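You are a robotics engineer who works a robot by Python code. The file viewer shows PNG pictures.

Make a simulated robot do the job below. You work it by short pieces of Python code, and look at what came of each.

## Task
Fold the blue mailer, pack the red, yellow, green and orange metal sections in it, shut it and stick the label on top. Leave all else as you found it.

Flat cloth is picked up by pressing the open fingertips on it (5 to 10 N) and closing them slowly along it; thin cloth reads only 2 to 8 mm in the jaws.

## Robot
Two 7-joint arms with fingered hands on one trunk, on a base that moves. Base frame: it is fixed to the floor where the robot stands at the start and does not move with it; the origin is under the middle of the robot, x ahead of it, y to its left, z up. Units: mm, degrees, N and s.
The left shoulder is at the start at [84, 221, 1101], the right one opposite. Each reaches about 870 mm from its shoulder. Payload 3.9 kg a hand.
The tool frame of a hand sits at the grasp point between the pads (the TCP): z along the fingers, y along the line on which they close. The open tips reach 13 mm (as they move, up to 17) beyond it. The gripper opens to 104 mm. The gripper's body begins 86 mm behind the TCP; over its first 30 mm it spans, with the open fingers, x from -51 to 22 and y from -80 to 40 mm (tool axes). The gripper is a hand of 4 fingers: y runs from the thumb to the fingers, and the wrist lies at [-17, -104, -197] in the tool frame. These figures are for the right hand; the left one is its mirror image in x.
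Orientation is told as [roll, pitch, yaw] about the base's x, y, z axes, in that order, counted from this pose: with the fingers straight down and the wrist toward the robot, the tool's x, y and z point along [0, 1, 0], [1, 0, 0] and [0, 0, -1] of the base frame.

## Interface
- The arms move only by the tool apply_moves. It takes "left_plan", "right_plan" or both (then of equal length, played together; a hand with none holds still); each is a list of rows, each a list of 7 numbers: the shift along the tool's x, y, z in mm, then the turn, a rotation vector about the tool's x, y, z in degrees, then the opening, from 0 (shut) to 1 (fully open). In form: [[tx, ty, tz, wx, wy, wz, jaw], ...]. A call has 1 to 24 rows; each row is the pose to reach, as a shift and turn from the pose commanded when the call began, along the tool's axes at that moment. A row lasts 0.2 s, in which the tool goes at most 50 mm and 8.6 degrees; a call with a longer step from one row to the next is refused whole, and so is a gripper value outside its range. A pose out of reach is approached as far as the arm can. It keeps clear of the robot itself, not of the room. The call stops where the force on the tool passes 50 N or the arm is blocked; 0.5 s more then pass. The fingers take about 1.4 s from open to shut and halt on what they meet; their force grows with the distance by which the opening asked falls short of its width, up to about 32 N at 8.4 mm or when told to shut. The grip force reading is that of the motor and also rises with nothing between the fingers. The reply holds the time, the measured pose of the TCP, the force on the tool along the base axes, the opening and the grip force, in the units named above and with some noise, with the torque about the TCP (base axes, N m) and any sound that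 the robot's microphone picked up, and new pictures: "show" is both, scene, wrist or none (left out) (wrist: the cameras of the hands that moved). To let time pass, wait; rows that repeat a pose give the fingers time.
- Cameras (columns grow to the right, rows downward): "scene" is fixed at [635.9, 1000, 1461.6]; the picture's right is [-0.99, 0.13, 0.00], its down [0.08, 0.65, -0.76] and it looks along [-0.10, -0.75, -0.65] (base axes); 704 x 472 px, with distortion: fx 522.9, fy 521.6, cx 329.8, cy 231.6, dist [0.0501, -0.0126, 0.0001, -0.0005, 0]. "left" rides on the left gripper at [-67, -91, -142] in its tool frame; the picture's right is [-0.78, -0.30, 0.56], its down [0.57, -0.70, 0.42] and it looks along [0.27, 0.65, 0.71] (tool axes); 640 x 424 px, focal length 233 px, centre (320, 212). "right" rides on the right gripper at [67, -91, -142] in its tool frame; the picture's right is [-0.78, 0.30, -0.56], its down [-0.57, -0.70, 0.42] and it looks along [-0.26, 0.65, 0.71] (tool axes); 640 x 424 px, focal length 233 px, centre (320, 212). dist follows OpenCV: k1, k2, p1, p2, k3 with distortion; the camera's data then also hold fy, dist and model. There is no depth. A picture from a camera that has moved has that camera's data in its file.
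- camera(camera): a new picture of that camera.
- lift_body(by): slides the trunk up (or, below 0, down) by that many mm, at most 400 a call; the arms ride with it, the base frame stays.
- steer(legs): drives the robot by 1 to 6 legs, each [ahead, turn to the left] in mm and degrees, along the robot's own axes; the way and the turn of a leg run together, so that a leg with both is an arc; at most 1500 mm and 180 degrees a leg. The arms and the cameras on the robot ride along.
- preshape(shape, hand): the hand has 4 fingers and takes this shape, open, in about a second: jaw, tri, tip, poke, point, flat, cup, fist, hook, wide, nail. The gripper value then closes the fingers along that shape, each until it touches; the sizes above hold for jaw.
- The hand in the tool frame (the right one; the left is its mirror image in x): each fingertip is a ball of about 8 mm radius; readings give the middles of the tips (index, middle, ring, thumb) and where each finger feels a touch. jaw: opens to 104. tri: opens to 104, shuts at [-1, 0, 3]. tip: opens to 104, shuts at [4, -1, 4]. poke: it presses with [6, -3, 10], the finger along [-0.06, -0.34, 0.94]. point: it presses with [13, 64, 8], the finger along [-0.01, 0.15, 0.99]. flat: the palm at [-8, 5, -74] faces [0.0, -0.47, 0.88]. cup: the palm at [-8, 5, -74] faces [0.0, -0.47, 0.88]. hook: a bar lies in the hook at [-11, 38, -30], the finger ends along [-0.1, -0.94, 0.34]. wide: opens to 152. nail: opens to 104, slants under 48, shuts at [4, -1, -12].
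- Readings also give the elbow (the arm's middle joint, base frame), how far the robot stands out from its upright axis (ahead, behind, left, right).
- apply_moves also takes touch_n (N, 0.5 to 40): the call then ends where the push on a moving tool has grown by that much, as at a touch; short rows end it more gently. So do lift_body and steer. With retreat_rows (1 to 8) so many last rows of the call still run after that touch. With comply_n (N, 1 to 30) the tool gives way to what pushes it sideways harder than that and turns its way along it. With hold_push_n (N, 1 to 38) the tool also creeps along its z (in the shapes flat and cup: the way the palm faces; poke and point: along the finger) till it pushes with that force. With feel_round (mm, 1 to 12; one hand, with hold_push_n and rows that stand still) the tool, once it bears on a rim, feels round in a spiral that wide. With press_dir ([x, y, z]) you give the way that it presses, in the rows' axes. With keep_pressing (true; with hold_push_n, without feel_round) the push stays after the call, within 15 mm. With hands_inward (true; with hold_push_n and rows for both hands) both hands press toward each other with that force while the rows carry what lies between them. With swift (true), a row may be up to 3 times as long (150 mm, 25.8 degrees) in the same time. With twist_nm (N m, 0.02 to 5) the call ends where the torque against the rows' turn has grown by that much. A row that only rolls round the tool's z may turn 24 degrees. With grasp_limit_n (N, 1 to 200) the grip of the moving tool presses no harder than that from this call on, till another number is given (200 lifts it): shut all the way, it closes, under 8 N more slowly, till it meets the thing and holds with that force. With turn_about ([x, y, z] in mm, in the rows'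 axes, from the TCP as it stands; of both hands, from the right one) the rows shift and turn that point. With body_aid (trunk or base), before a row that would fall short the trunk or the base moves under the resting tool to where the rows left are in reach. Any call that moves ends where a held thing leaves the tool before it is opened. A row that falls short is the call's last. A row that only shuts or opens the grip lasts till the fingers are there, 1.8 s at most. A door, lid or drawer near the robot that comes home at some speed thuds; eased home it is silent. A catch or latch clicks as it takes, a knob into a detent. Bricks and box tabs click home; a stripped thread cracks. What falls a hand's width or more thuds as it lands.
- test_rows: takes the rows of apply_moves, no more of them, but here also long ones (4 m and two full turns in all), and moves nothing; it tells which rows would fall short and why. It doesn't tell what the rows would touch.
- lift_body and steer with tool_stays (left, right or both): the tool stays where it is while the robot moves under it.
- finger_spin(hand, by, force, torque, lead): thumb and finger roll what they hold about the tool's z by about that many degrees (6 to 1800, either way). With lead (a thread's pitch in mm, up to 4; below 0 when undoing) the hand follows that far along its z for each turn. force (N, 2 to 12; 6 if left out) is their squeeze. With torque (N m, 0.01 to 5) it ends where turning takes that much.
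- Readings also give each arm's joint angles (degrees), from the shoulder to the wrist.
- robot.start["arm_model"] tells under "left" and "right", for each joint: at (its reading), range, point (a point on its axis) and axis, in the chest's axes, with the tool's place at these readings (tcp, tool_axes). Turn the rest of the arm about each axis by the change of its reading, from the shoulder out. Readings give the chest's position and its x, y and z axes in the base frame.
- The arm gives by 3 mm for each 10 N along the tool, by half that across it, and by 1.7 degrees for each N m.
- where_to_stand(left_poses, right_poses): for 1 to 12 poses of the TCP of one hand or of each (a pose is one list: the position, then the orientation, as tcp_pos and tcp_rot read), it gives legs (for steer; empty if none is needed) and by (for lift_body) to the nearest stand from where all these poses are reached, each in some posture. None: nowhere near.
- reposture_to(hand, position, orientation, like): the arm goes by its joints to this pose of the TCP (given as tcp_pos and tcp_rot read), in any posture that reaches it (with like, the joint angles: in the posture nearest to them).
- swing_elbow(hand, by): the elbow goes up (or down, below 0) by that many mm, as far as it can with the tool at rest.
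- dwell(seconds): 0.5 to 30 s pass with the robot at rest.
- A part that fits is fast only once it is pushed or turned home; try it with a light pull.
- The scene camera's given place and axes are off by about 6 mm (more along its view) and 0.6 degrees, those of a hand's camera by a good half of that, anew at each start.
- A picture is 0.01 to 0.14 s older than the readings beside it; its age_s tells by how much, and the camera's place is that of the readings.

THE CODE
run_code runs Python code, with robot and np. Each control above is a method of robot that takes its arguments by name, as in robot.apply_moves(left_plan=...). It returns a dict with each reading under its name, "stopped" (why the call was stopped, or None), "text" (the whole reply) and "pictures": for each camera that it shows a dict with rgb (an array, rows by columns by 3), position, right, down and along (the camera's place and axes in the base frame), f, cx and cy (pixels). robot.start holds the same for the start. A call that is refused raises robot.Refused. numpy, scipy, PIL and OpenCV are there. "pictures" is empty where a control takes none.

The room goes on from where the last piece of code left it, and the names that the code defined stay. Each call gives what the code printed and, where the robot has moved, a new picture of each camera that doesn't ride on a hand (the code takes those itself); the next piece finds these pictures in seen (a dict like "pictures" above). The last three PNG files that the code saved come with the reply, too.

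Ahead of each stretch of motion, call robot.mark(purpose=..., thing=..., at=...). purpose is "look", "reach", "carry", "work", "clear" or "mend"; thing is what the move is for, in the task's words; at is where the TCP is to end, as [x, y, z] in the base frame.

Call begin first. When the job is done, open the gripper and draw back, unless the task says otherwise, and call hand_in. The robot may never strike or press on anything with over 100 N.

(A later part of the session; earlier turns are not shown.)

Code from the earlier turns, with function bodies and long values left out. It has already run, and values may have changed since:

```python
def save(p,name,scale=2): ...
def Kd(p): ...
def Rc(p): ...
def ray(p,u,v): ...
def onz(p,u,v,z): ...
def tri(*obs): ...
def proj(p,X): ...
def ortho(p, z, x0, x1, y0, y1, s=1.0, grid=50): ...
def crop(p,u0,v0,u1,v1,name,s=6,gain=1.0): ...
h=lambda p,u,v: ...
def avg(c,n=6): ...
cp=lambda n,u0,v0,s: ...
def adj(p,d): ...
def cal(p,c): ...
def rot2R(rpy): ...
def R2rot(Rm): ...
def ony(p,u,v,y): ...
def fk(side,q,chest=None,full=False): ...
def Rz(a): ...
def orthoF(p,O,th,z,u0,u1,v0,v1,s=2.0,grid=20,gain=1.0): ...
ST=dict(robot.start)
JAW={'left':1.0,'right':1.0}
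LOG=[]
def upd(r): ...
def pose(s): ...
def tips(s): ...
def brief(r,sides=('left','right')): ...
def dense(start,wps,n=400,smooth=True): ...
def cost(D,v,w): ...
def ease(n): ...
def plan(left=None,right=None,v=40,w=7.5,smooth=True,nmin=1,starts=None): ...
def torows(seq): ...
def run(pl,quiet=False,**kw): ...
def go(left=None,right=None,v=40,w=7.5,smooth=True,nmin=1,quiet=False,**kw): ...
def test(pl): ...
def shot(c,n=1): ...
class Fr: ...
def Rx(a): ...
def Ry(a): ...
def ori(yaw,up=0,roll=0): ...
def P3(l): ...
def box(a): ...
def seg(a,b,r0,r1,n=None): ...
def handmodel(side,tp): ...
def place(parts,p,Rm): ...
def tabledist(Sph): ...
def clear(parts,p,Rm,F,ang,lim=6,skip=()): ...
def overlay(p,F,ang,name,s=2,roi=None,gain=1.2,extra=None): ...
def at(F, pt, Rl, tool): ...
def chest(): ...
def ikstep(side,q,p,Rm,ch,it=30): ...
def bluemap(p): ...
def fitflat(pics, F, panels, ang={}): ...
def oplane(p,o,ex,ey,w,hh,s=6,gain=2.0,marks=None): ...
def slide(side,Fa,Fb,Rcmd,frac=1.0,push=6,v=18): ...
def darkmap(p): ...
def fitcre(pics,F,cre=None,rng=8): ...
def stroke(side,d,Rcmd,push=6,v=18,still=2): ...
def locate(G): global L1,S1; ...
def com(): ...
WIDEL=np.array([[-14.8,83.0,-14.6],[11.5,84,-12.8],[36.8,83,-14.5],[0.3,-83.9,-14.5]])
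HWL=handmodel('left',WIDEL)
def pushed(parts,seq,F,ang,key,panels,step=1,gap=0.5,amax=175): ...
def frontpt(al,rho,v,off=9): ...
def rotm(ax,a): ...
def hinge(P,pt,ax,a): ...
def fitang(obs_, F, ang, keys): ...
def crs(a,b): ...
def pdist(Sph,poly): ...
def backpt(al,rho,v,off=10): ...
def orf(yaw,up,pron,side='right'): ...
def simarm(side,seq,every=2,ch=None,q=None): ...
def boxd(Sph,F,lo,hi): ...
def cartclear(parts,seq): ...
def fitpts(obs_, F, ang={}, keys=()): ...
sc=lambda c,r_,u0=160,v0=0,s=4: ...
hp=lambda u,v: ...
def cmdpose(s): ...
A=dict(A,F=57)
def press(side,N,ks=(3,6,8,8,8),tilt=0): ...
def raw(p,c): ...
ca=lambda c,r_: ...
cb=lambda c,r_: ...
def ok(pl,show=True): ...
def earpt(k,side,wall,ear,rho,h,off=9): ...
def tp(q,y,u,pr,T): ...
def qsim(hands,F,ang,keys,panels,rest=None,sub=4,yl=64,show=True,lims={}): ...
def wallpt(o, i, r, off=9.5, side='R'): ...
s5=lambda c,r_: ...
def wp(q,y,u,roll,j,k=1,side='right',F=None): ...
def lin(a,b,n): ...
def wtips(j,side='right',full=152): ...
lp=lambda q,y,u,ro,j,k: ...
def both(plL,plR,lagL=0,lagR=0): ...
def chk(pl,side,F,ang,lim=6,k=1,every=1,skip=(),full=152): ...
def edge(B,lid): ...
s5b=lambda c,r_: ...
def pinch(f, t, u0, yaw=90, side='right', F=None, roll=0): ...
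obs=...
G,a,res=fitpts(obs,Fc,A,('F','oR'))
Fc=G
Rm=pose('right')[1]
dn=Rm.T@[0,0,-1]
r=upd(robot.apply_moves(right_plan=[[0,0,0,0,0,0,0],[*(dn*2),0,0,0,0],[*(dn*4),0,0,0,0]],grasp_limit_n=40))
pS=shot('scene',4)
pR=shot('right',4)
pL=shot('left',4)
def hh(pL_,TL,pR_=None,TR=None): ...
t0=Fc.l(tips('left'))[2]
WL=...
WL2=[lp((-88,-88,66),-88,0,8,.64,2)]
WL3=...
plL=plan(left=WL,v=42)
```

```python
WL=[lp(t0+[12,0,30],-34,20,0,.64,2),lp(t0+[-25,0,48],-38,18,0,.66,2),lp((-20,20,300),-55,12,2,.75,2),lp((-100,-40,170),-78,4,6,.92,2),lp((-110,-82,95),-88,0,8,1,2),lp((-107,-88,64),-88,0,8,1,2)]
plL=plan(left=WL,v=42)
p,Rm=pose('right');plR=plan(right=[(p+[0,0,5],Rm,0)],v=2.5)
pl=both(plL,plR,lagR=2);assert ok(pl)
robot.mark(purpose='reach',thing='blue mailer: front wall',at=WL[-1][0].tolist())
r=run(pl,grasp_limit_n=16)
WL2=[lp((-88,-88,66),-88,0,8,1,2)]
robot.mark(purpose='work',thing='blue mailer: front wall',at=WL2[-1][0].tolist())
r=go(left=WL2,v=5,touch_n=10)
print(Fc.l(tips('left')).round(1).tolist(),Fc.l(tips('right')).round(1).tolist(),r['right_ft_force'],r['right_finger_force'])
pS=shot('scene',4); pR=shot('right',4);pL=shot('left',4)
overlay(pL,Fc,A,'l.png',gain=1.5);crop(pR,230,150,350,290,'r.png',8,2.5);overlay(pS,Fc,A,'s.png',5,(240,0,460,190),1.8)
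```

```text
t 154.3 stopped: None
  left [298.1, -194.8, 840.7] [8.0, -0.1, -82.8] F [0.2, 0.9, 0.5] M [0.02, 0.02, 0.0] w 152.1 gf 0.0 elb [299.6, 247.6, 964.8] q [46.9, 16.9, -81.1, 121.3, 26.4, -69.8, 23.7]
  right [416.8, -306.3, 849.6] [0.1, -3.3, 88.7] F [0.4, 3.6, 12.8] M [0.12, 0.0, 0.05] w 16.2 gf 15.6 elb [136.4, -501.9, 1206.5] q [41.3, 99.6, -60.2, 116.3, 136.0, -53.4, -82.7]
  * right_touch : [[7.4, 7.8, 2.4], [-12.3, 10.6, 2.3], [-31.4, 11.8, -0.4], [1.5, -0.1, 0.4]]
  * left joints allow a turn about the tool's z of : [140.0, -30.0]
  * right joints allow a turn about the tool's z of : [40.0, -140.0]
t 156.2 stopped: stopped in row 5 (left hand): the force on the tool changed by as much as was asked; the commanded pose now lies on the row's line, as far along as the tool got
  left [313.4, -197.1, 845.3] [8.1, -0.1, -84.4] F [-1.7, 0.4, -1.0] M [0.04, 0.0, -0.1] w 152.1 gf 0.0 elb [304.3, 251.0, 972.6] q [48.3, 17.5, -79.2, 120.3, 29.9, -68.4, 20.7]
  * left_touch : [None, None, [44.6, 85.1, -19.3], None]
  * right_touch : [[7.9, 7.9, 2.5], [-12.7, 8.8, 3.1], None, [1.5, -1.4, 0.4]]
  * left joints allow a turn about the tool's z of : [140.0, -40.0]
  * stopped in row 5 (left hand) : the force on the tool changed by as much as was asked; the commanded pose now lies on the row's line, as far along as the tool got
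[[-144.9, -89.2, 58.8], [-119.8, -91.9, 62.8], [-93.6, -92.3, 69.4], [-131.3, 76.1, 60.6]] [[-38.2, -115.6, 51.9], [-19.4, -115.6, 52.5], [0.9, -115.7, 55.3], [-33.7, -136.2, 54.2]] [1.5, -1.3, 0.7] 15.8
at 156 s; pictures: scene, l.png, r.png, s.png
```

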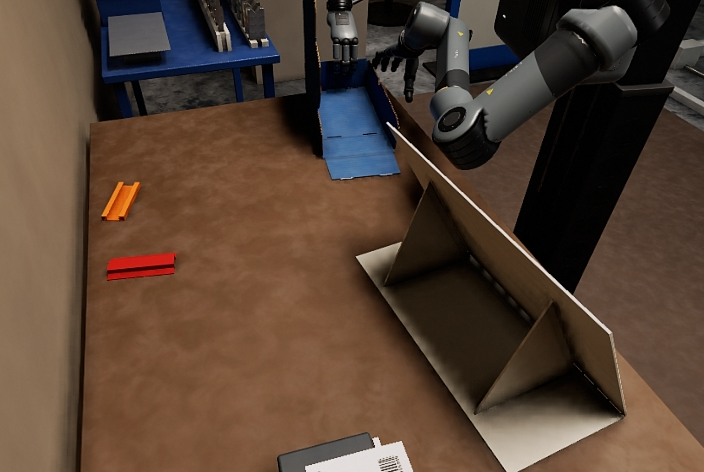

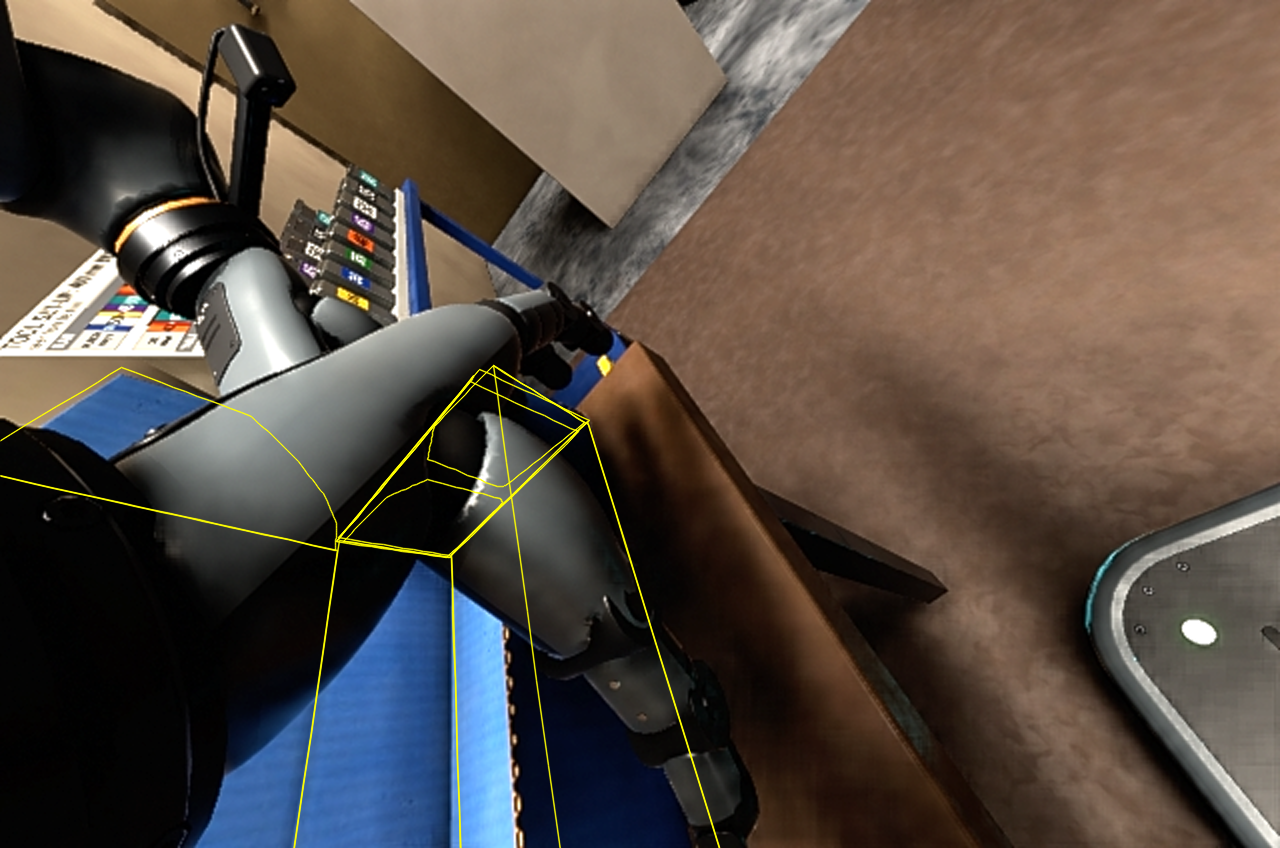

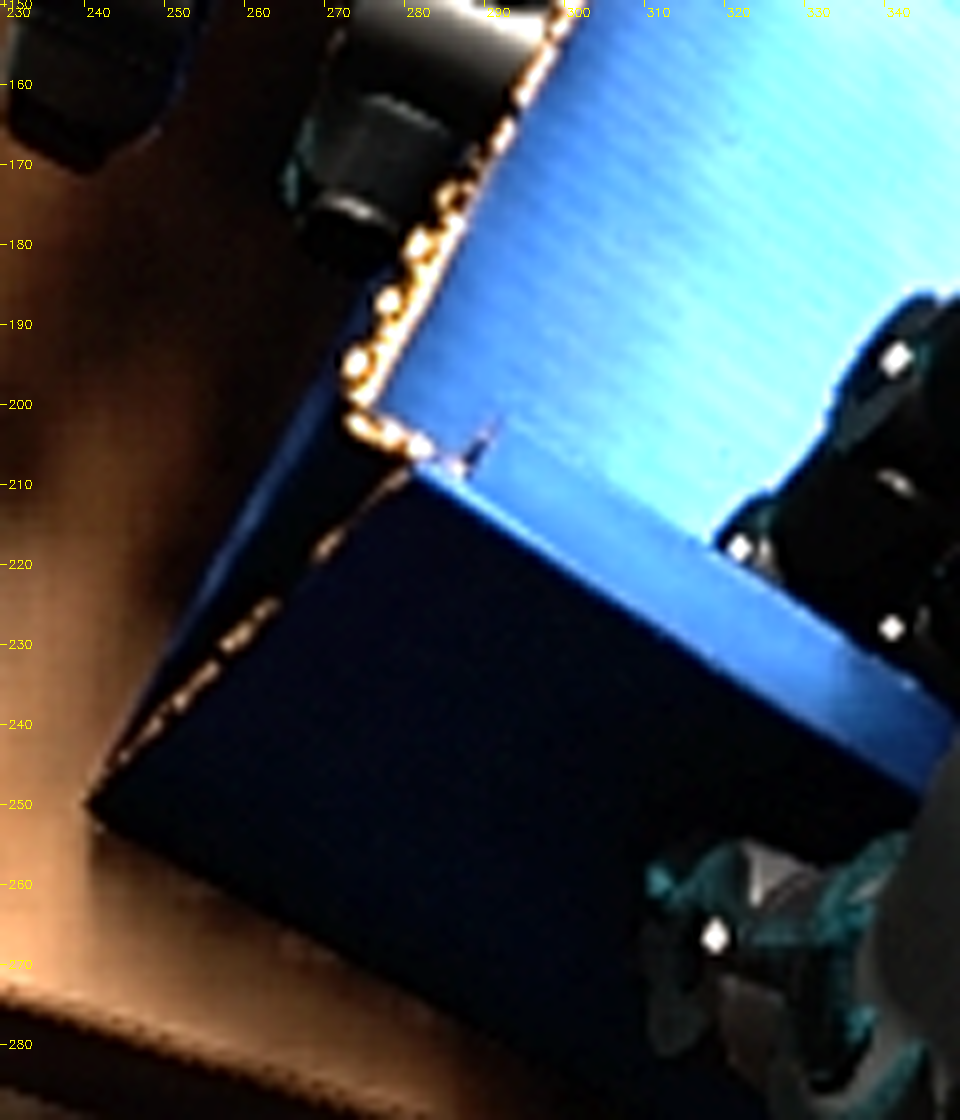

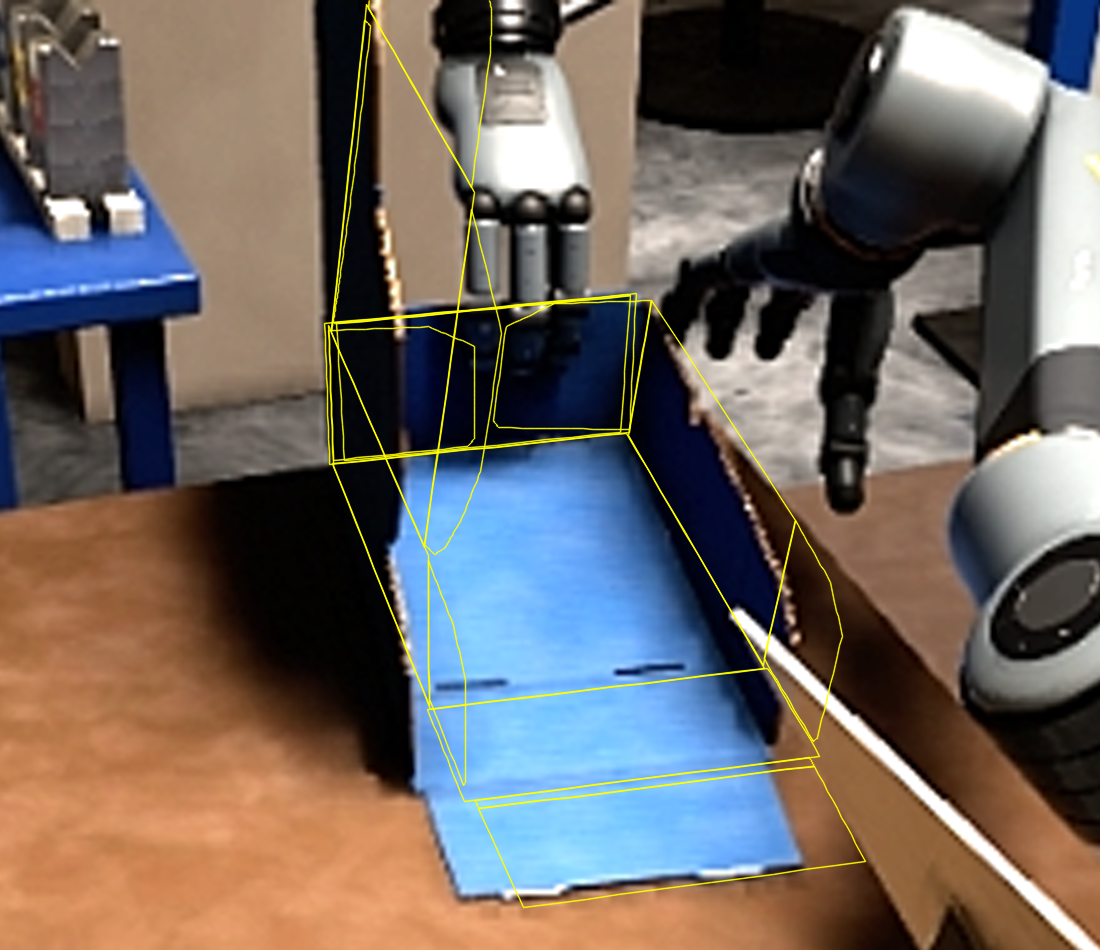

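```python
r8=lambda c,r_:(230+c/8-.5,150+r_/8-.5)
obs=[(pS,('iL',1),*s5(803,863)),(pS,('iL',2),*s5(458,896)),(pS,[-43.5,117.7,0],*s5(650,668)),(pS,[43.5,117.7,0],*s5(472,685)),(pR,('oR',1),*r8(412,468)),(pR,('oR',0),*r8(88,803)),(pR,('F',1),*r8(358,405)),(pR,('sR',1),*r8(490,428))]
G,a,res=fitpts(obs,Fc,A,('F','oR','sR'));print(G.o,G.th,a,res)
p,Rm=pose('right');print('touch',[G.l(p+Rm@np.array(t)).round(1).tolist() for t in ST['right_touch'] if t is not None],R2rot(G.R.T@Rm))
p,Rm=pose('left');print('ltouch',[G.l(p+Rm@np.array(t)).round(1).tolist() for t in ST['left_touch'] if t is not None],G.l(tips('left')).round(1).tolist())
# where the right camera sees the left ring tip, to check the two arms against each other
overlay(pR,G,a,'r.png',8,(230,140,350,280),2.5,extra=[tips('left')[k]+8*np.array([[np.cos(t),np.sin(t),0] for t in np.arange(0,6.28,.5)]) for k in (1,2)])
```

```text
[ 450.3 -183.2  797.8] 1.7543372770489913 {'B': 90, 'lid': 8, 'dR': np.float64(15.8), 'eBR': 90, 'F': np.float64(84.7), 'eFR': 90, 'oR': np.float64(89.5), 'iR': 180, 'sR': np.float64(80.6)} [ 0.5  0.7 -0.1  0.7 -0.1  0.4 -0.5  0.1 -0.2 -0.4 -0.2 -1.  -0.5  1.1  0.5  0.6]
touch [[-41.0, -116.7, 52.5], [-20.4, -116.9, 52.0], [-35.1, -126.4, 54.1]] [ 0.1 -3.1 86.7]
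ltouch [[-90.2, -91.8, 73.0]] [[-148.2, -92.0, 58.8], [-123.0, -93.2, 62.8], [-96.8, -91.9, 69.4], [-144.8, 73.8, 60.6]]
at 156 s; pictures: r.png
```

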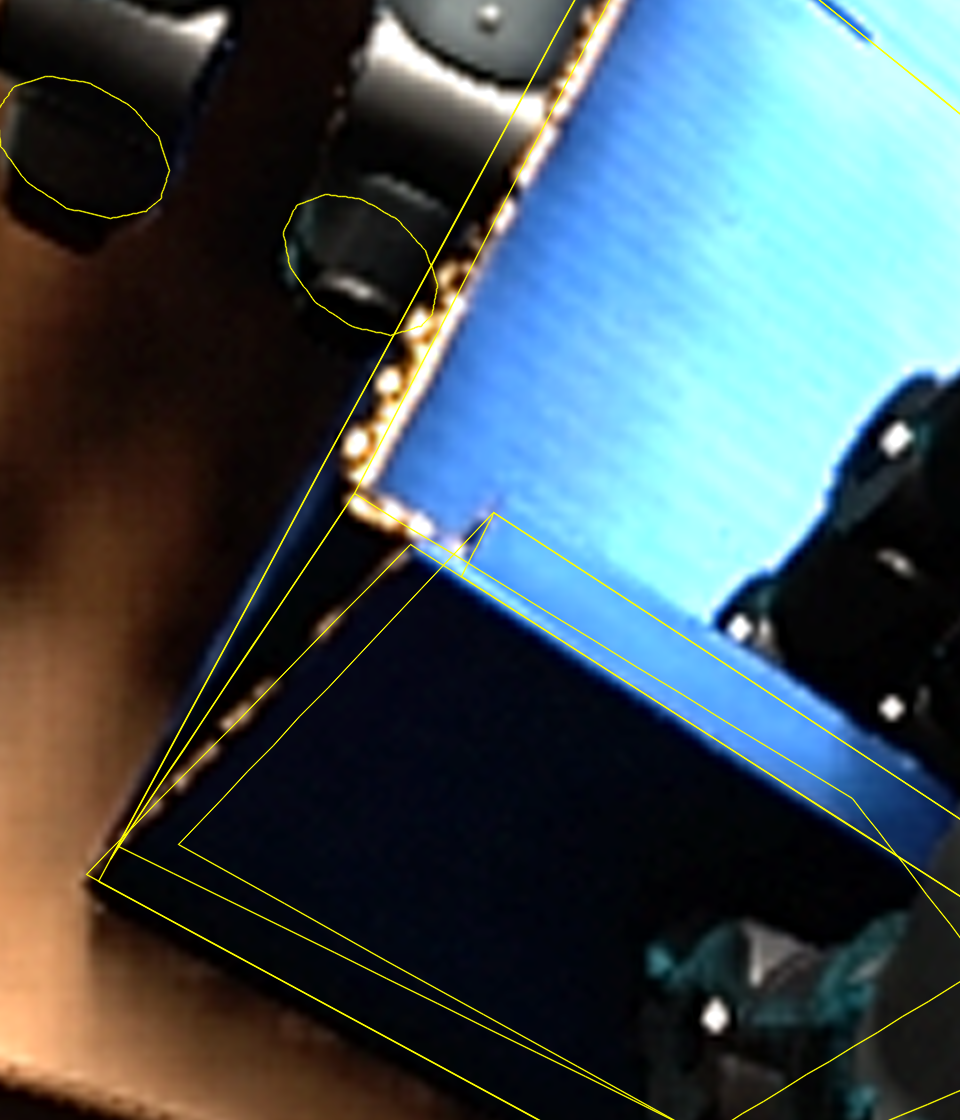

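```python
Fc=G;A.update(a)
WL3=[lp((-99,-97,90),-85,0,9,1,2),lp((-86,-113,101),-79,0,11,1,2),lp((-72.5,-120,95),-75,0,12,1,2)]
plL=plan(left=WL3,v=16);p,Rm=pose('right')
pl={'left':plL['left'],'right':[(p,Rm,0)]*len(plL['left'])};assert ok(pl)
print(hh(WL3[-1],WIDEL),clear(HWL,WL3[-1][0]-[0,0,8],WL3[-1][1],Fc,A,5))
robot.mark(purpose='work',thing='blue mailer: right tabs',at=(WL3[-1][0]-[0,0,8]).tolist())
r=run(pl,grasp_limit_n=10)
print(Fc.l(tips('left')).round(1).tolist())
r=press('left',24,ks=(3,6,7,7,7))
print(Fc.l(tips('left')).round(1).tolist(),Fc.l(tips('right')).round(1).tolist(),r['right_ft_force'],r['right_finger_force'],r['right_grip_width'])
pS=shot('scene',4); pR=shot('right',4)
crop(pR,230,150,350,290,'r.png',8,2.5);crop(pS,305,50,385,110,'s.png',14,2.5)
```

```text
[(18, 'ring', 'palm'), (20, 'ring', 'index'), (32, 'ring', 'thumb')] middle-F:2 middle-eFR:2 ring-eFR:3 ring-oR:3 ring-sR:-0 ring-iR:-0
t 158.4 stopped: None
  left [325.8, -234.4, 870.4] [12.2, 0.0, -72.9] F [0.7, -0.7, 0.6] M [0.01, 0.01, -0.01] w 152.1 gf 0.0 elb [309.4, 195.2, 979.8] q [51.7, 7.2, -79.3, 113.7, 21.8, -77.9, 32.5]
  right [418.1, -309.7, 851.0] [0.1, -3.1, 88.5] F [0.9, 0.7, 1.0] M [-0.02, 0.02, -0.02] w 11.8 gf 10.2 elb [136.7, -503.8, 1210.5] q [41.3, 100.2, -59.9, 116.7, 136.0, -53.2, -82.4]
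  * right_touch : [[7.6, 6.7, 3.1], [-10.9, 8.1, 3.4], None, [1.4, -1.6, 1.1]]
  * left joints allow a turn about the tool's z of : [120.0, -40.0]
  * right joints allow a turn about the tool's z of : [40.0, -140.0]
[[-121.0, -130.4, 82.6], [-96.4, -126.7, 88.3], [-72.4, -119.4, 96.4], [-150.9, 32.7, 85.7]]
t 159.9 stopped: None
  left [323.2, -237.0, 845.9] [12.8, -2.2, -73.2] F [0.7, -1.3, 10.8] M [-0.78, -0.64, -0.06] w 152.0 gf 0.1 elb [302.5, 202.6, 966.6] q [49.3, 8.2, -82.6, 112.1, 16.7, -73.1, 33.5]
  * left_mean force : [-0.39, -0.48, 9.75]
  * left_still pressing with : 24
  * left_touch : [None, None, [38.3, 86.2, -16.4], None]
  * right_mean force : [1.4, -0.87, -0.05]
  * right_touch : [[8.0, 6.8, 4.5], [-10.3, 8.2, 3.4], None, [0.7, -1.9, 0.4]]
  * left joints allow a turn about the tool's z of : [110.0, -50.0]
[[-124.4, -132.6, 61.0], [-99.8, -127.3, 66.2], [-74.8, -125.6, 80.6], [-153.4, 30.7, 57.9]] [[-43.1, -112.1, 50.1], [-24.8, -111.5, 51.0], [-5.0, -110.8, 53.4], [-36.6, -133.0, 52.9]] [0.6, -0.2, -0.1] 10.2 11.7
at 160 s; pictures: scene, r.png, s.png
```

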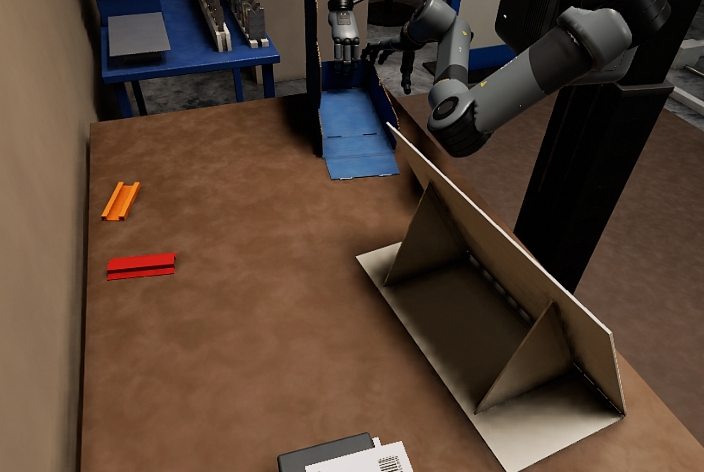

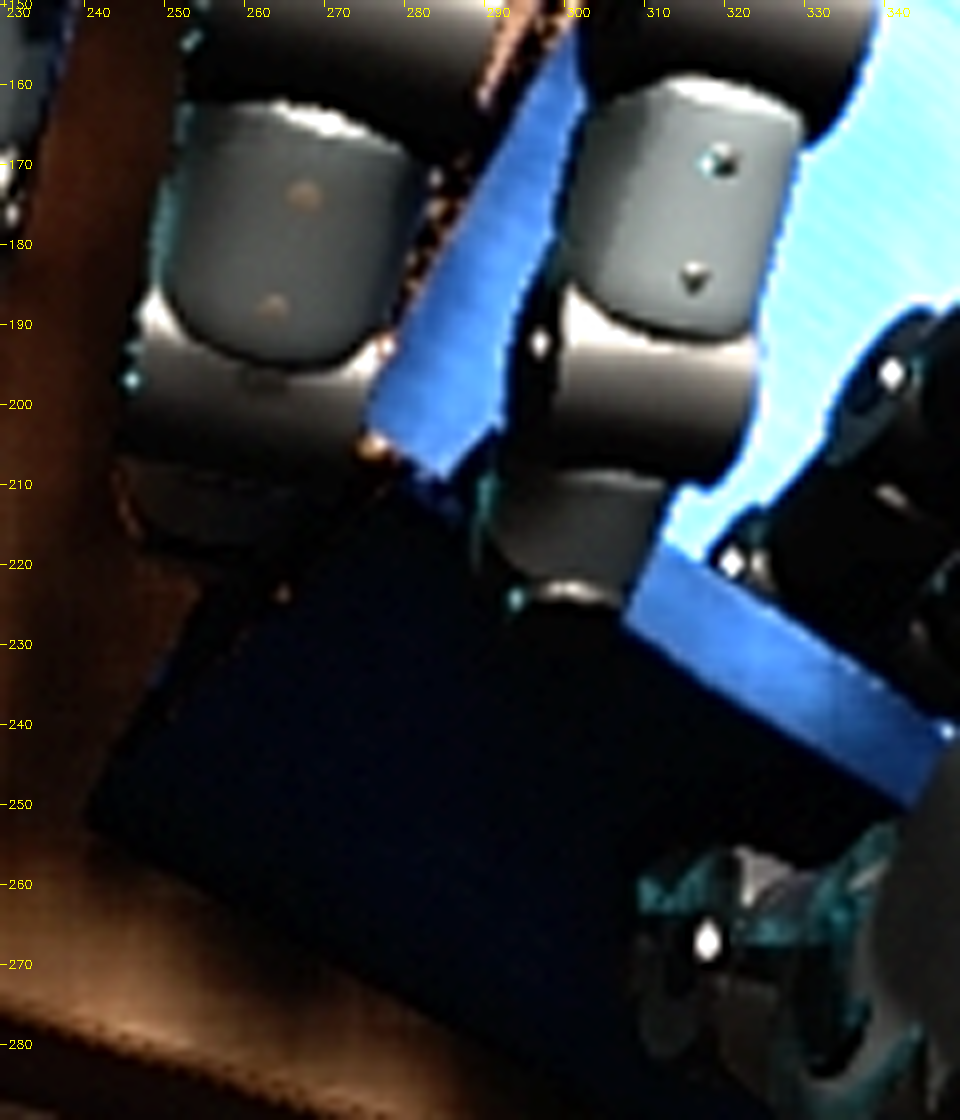

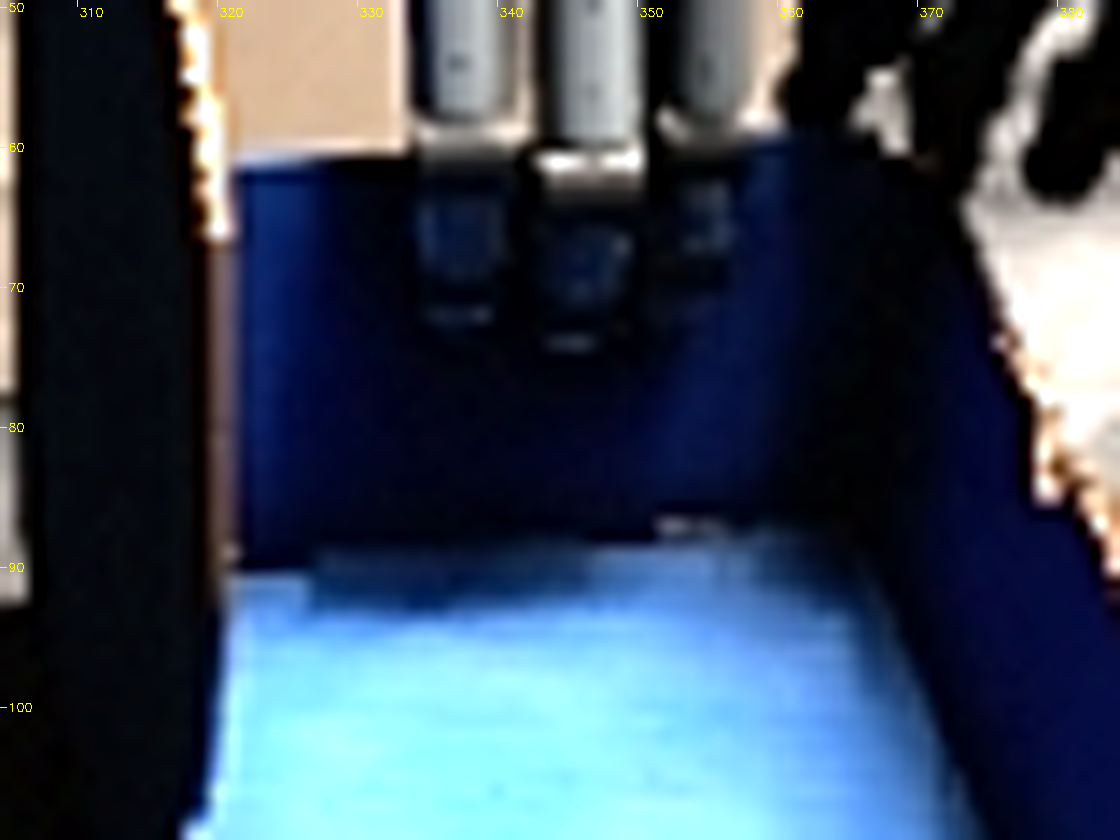

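```python
print({k for l in LOG for k in l})
p,Rm=pose('left');print('ltouch',[Fc.l(p+Rm@np.array(t)).round(1).tolist() for t in ST['left_touch'] if t is not None],ST['left_fingertips'])
p,Rm=pose('right');print('touch',[Fc.l(p+Rm@np.array(t)).round(1).tolist() for t in ST['right_touch'] if t is not None],ST['right_fingertips'])
pL=shot('left',4);overlay(pL,Fc,None,'l.png',gain=2)
overlay(pR,Fc,A,'r.png',gain=2)
```

```text
{'chest axes', 'right_elbow', 'right_moment', 'text', 'left_elbow', 'stopped in row 5 (right hand)', 'clock', 'right_finger_force', 'left_still pressing with', 'left_fingertips', 'right hand out of reach, approached as far as the arm can', 'left_tcp_rot', 'stopped in row 3 (right hand)', 'left_finger_force', 'right_tcp_pos', 'right_tcp_rot', "right joints allow a turn about the tool's z of", 'trunk travel left (down, up)', 'left_mean force', 'left_touch', 'left_tcp_pos', 'right_shape', 'left_shape', 'left_grip_width', 'stopped in row 5 (left hand)', 'right_mean force', 'right_touch', 'right_grip_width', 'left_ft_force', 'stopped', 'right_ft_force', 'right_fingertips', 'right_joint angles', 'robot x, y, heading', 'chest position', "left joints allow a turn about the tool's z of", 'stands out', 'left_moment', 'left_joint angles'}
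ltouch [[-74.0, -123.4, 75.9]] [[-14.7, 81.4, -13.4], [10.9, 82.9, -12.8], [38.0, 88.3, -21.2], [0.0, -83.8, -13.4]]
touch [[-43.9, -117.8, 49.3], [-25.6, -117.5, 50.4], [-37.2, -127.1, 52.9]] [[7.5, 12.5, 4.0], [-10.8, 14.2, 3.2], [-30.5, 16.2, 0.8], [-0.2, -7.8, 0.1]]
at 160 s; pictures: l.png, r.png
```

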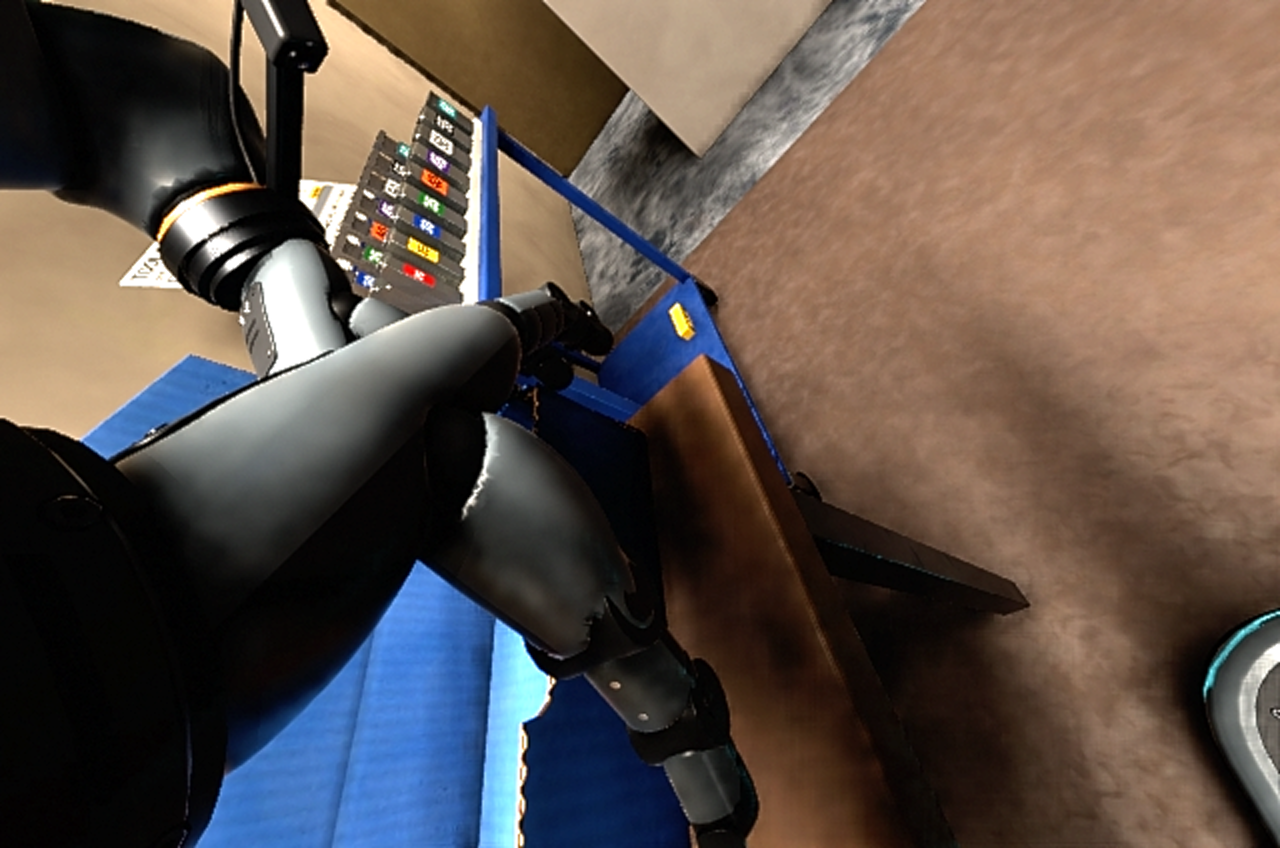

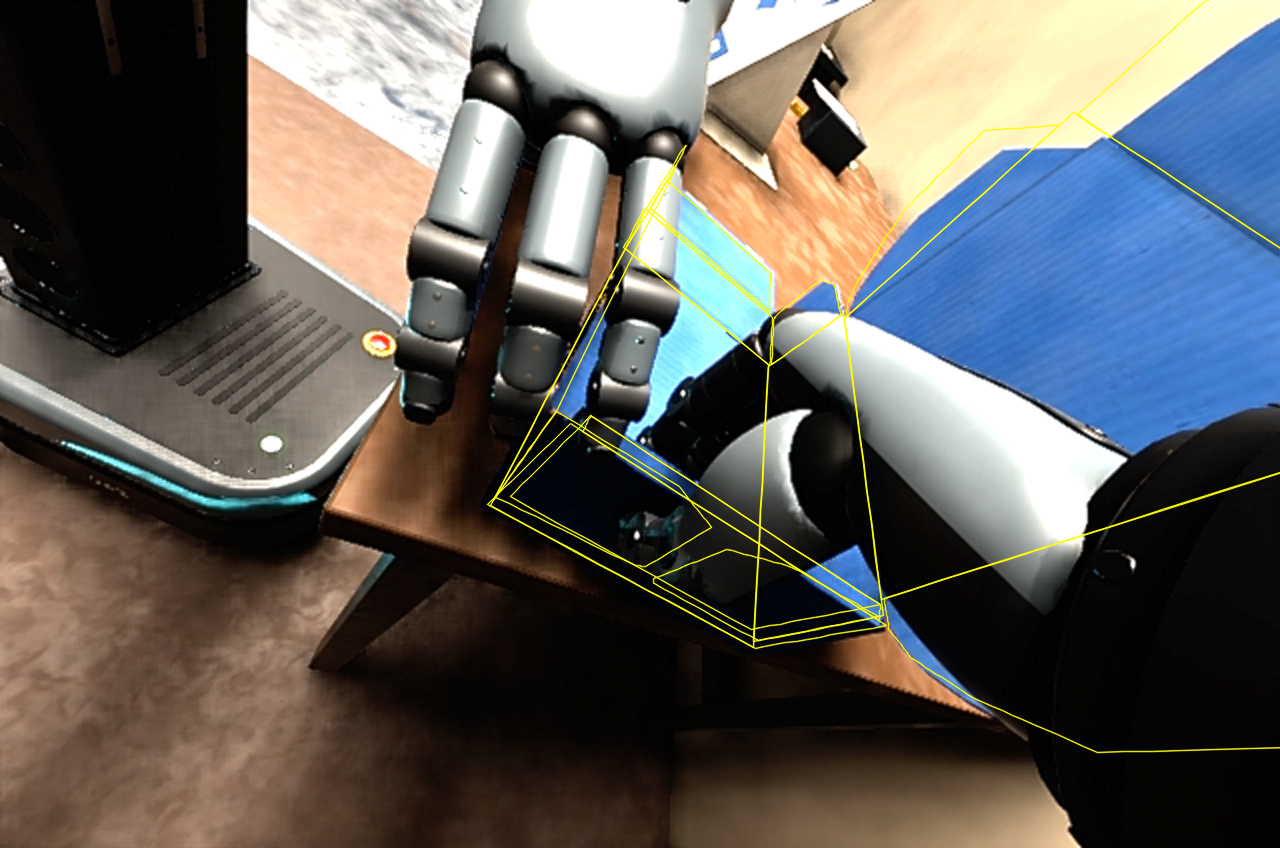

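```python
PY1=pL
WL3=[lp((-76,-120,98),-70,3,12,.85,2),lp((-73.5,-119.3,96),-53,10,9,.42,2),lp((-73.5,-119.3,91),-53,10,9,.42,2)]
plL=plan(left=WL3,v=16,starts={'left':cmdpose('left')});assert ok(plL)
T=wtips(.42,'left');print(hh(WL3[-1],T),clear(handmodel('left',T),WL3[-1][0]-[0,0,7],WL3[-1][1],Fc,A,5))
robot.mark(purpose='mend',thing='blue mailer: right tabs',at=(WL3[-1][0]-[0,0,8]).tolist())
r=run(plL)
print(Fc.l(tips('left')).round(1).tolist(),Fc.l(tips('right')).round(1).tolist())
pR=shot('right',3)
overlay(pR,Fc,A,'r.png',8,(230,140,350,280),2.5,extra=[tips('left')[k]+8*np.array([[np.cos(t),np.sin(t),0] for t in np.arange(0,6.28,.5)]) for k in (1,2)])
```

```text
[(9, 'ring', 'palm'), (17, 'ring', 'index'), (23, 'ring', 'thumb')] middle-F:4 middle-eFR:4 middle-oR:2 ring-eFR:1 ring-oR:0 ring-sR:-3 ring-iR:-3
t 162.0 stopped: None
  left [332.2, -292.7, 876.0] [9.0, -9.3, -51.2] F [-0.1, 1.0, 0.0] M [-0.03, 0.0, 0.0] w 86.4 gf 0.0 elb [308.8, 140.4, 996.4] q [57.9, -2.7, -85.3, 101.9, 9.8, -80.5, 62.4]
  * right_touch : [[8.4, 7.3, 4.1], [-10.6, 7.9, 2.7], None, [-0.1, -1.5, 0.7]]
  * left joints allow a turn about the tool's z of : [120.0, -20.0]
[[-103.0, -147.6, 78.8], [-85.4, -133.8, 83.8], [-67.3, -121.2, 90.2], [-157.0, -57.8, 67.8]] [[-42.8, -112.5, 50.0], [-24.5, -111.8, 50.9], [-4.7, -111.1, 53.3], [-36.3, -133.3, 52.8]]
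at 162 s; pictures: scene, r.png
```

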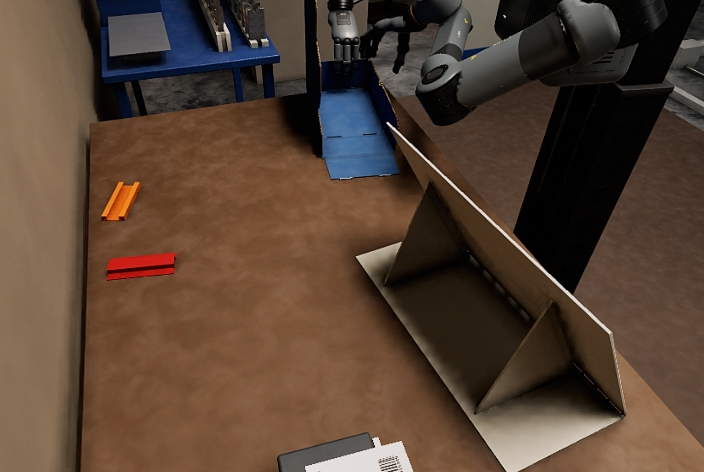

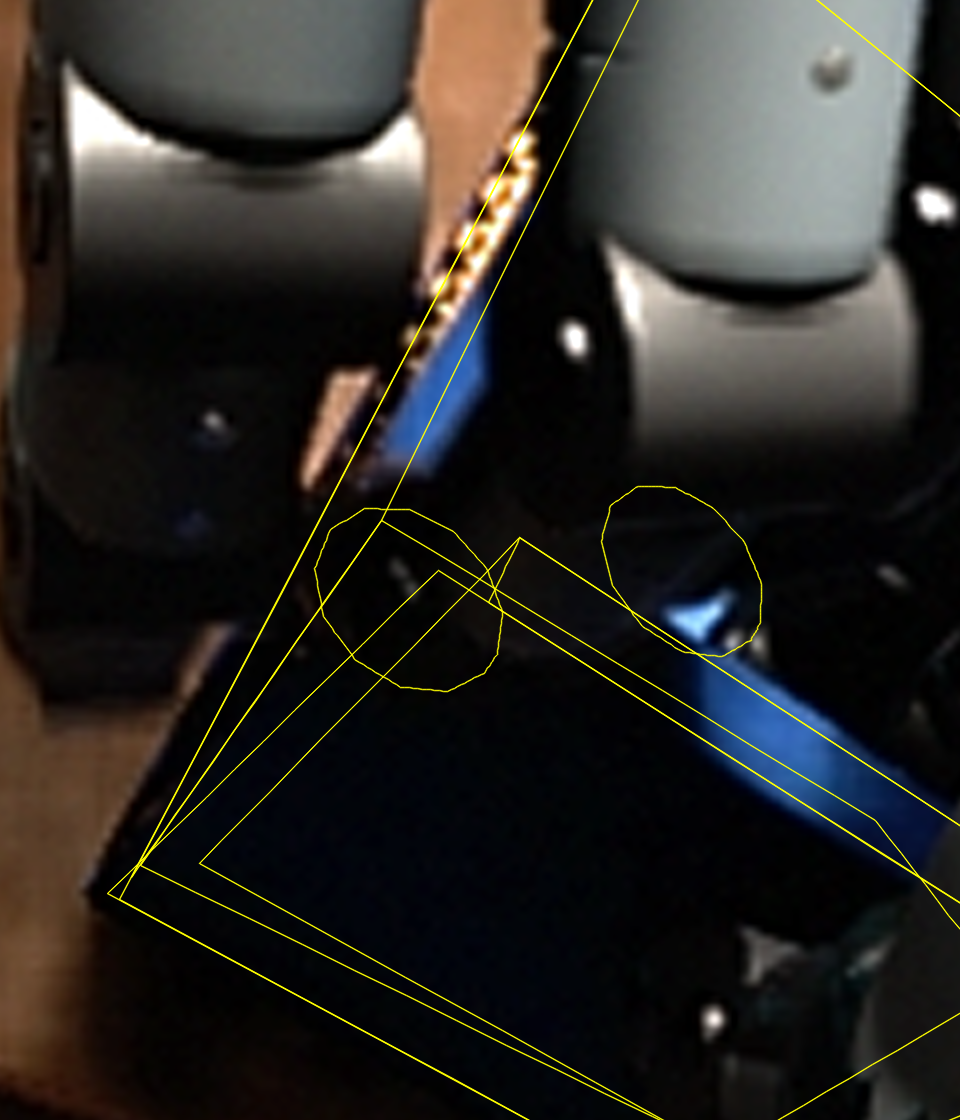

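```python
rr=robot.camera(camera='right');print([k for k in rr if k!='pictures']);print(rr['text'][:1500])
```

```text
['stopped', 'text', 'taken']
taken
at 162 s; pictures: none, as the robot has not moved
```

```python
p,Rm=pose('left');cur=Fc.l(p+Rm@T[2]);print(cur)
d=Fc.R@(np.array([-75,-120.0,cur[2]])-cur);dn=Rm.T@[0,0,-1];d=Rm.T@d
robot.mark(purpose='work',thing='blue mailer: right tabs',at=(p+[0,0,-9]).tolist())
rows=[[*(d+dn*k),0,0,0,.42] for k in (1,3,5,6,6,6,6)]
r=upd(robot.apply_moves(left_plan=rows,hold_push_n=25,keep_pressing=True,press_dir=dn.tolist()));brief(r)
print(Fc.l(tips('left')).round(1).tolist(),Fc.l(tips('right')).round(1).tolist())
p,Rm=pose('left');print('ltouch',[Fc.l(p+Rm@np.array(t)).round(1).tolist() for t in ST['left_touch'] if t is not None],ST['left_fingertips'])
pS=shot('scene',4); pR=shot('right',4)
crop(pR,230,150,350,290,'r.png',8,2.5);crop(pS,305,50,385,110,'s.png',14,2.5)
```

```text
[ -72.  -116.9   89.3]
t 164.4 stopped: None
  left [328.8, -295.9, 867.9] [10.4, -12.2, -51.2] F [0.3, 3.1, 24.9] M [-0.26, -1.45, 0.2] w 65.7 gf 0.0 elb [305.9, 141.0, 992.1] q [57.2, -3.3, -88.0, 100.4, 5.1, -79.4, 64.4]
  right [417.1, -309.4, 852.0] [-0.3, -2.9, 88.4] F [3.5, -2.4, -0.2] M [-0.02, 0.01, 0.02] w 10.3 gf 9.9 elb [136.7, -503.8, 1210.5] q [41.2, 100.2, -59.9, 116.5, 135.9, -53.2, -82.5]
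  * left_mean force : [0.39, 3.81, 23.26]
  * left_still pressing with : 25
  * left_touch : [None, None, [37.9, 44.1, 9.2], None]
  * right_mean force : [2.06, -2.76, 0.0]
  * right_touch : [[8.2, 6.7, 4.3], [-11.6, 8.0, 4.6], None, [0.7, -2.2, 0.1]]
  * left joints allow a turn about the tool's z of : [110.0, -20.0]
[[-108.9, -146.9, 72.7], [-92.0, -133.8, 76.1], [-75.3, -122.1, 85.5], [-148.4, -77.0, 58.3]] [[-43.8, -112.0, 50.8], [-25.4, -111.4, 51.8], [-5.6, -110.7, 54.4], [-37.3, -132.9, 53.7]]
ltouch [[-67.6, -120.2, 77.3]] [[-11.0, 39.6, 4.0], [10.6, 40.0, 4.5], [32.3, 42.7, -0.7], [-0.1, -41.2, 3.2]]
at 164 s; pictures: scene, r.png, s.png
```

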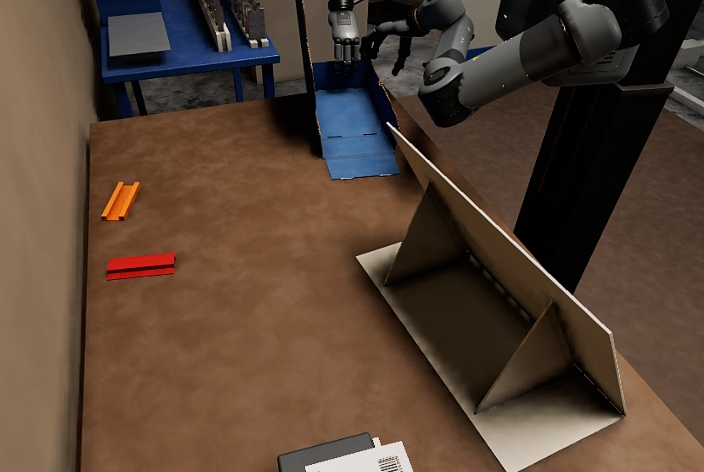

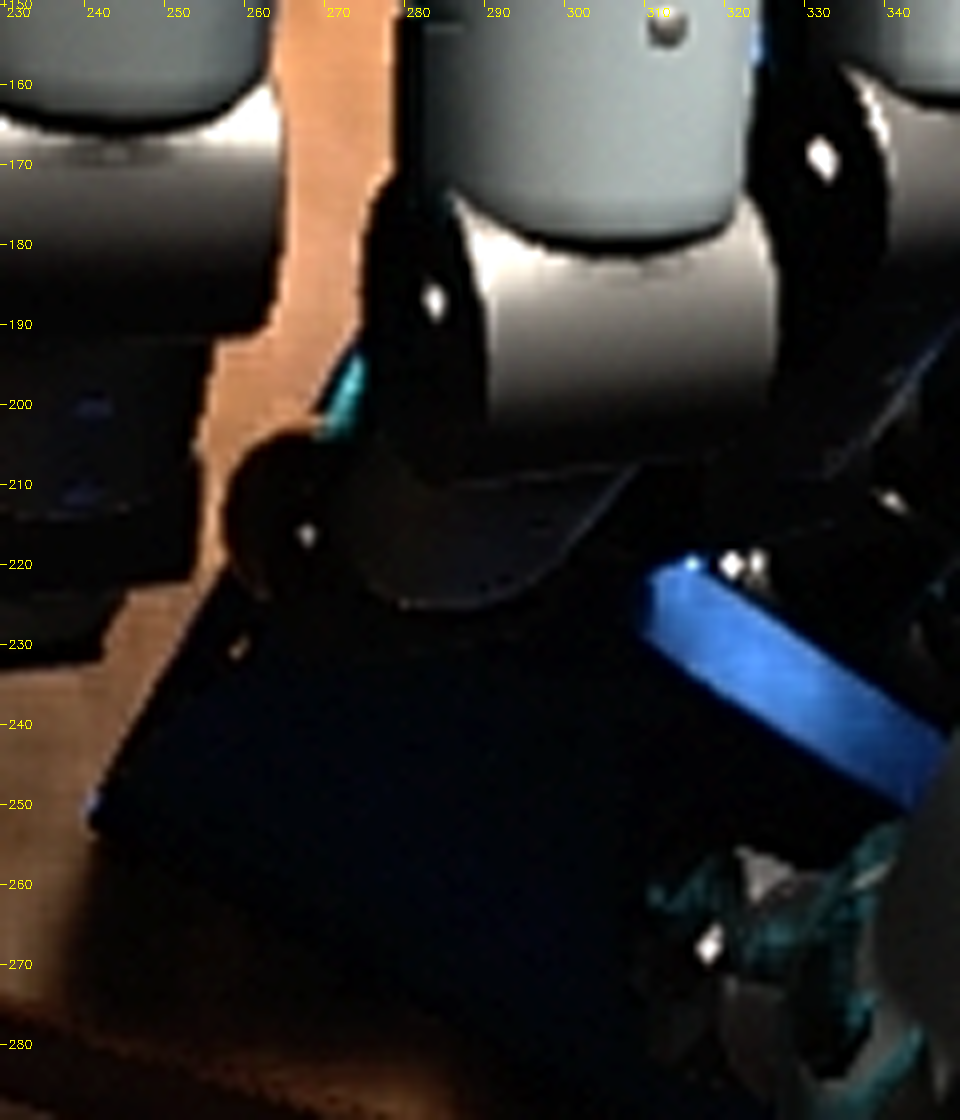

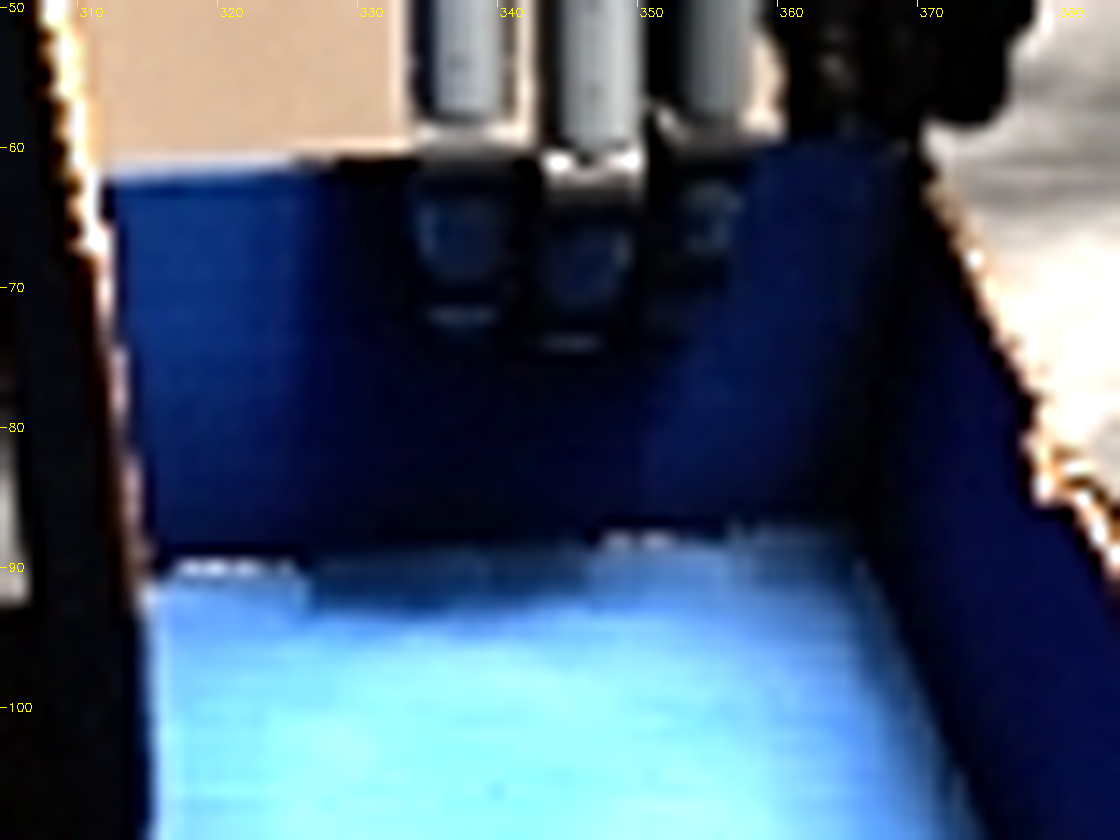

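```python
robot.mark(purpose='work',thing='blue mailer: right tabs',at=ST['right_tcp_pos'])
r=upd(robot.apply_moves(right_plan=[[0,0,0,0,0,0,0]]*3,grasp_limit_n=60));brief(r)
print(Fc.l(tips('left')).round(1).tolist(),Fc.l(tips('right')).round(1).tolist())
pS=shot('scene',6); pR=shot('right',4)
overlay(pS,Fc,dict(A,B=85,lid=0),'s2.png',5,(240,0,460,190),1.8);crop(pS,305,50,385,110,'s.png',14,2.5)
```

```text
t 165.2 stopped: None
  left [329.2, -295.6, 867.9] [10.8, -12.3, -51.3] F [4.6, 0.5, 24.7] M [-0.21, -1.38, 0.08] w 65.7 gf 0.1 elb [307.0, 138.3, 989.5] q [57.2, -3.4, -88.0, 100.3, 5.1, -79.4, 64.3]
  right [416.9, -309.7, 851.8] [-0.1, -3.0, 88.5] F [1.1, -2.4, 0.6] M [0.05, -0.03, 0.02] w 7.2 gf 32.0 elb [136.7, -503.8, 1210.5] q [41.2, 100.2, -59.9, 116.5, 136.1, -53.3, -82.7]
  * left_mean force : [2.04, 2.72, 25.49]
  * left_still pressing with : 25
  * left_touch : [None, None, [37.9, 42.7, 9.9], None]
  * right_mean force : [1.81, -2.57, 0.06]
  * right_touch : [[8.2, 7.1, 4.9], [-11.0, 8.2, 3.2], [-31.0, 9.8, -0.3], [1.0, -1.7, 1.4]]
  * right joints allow a turn about the tool's z of : [40.0, -140.0]
[[-108.5, -146.6, 72.7], [-91.7, -133.5, 76.2], [-74.5, -121.4, 85.0], [-147.9, -76.7, 58.2]] [[-43.8, -112.6, 50.5], [-25.6, -111.7, 51.6], [-5.7, -112.6, 54.3], [-36.7, -132.5, 52.7]]
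at 165 s; pictures: scene, s2.png, s.png
```

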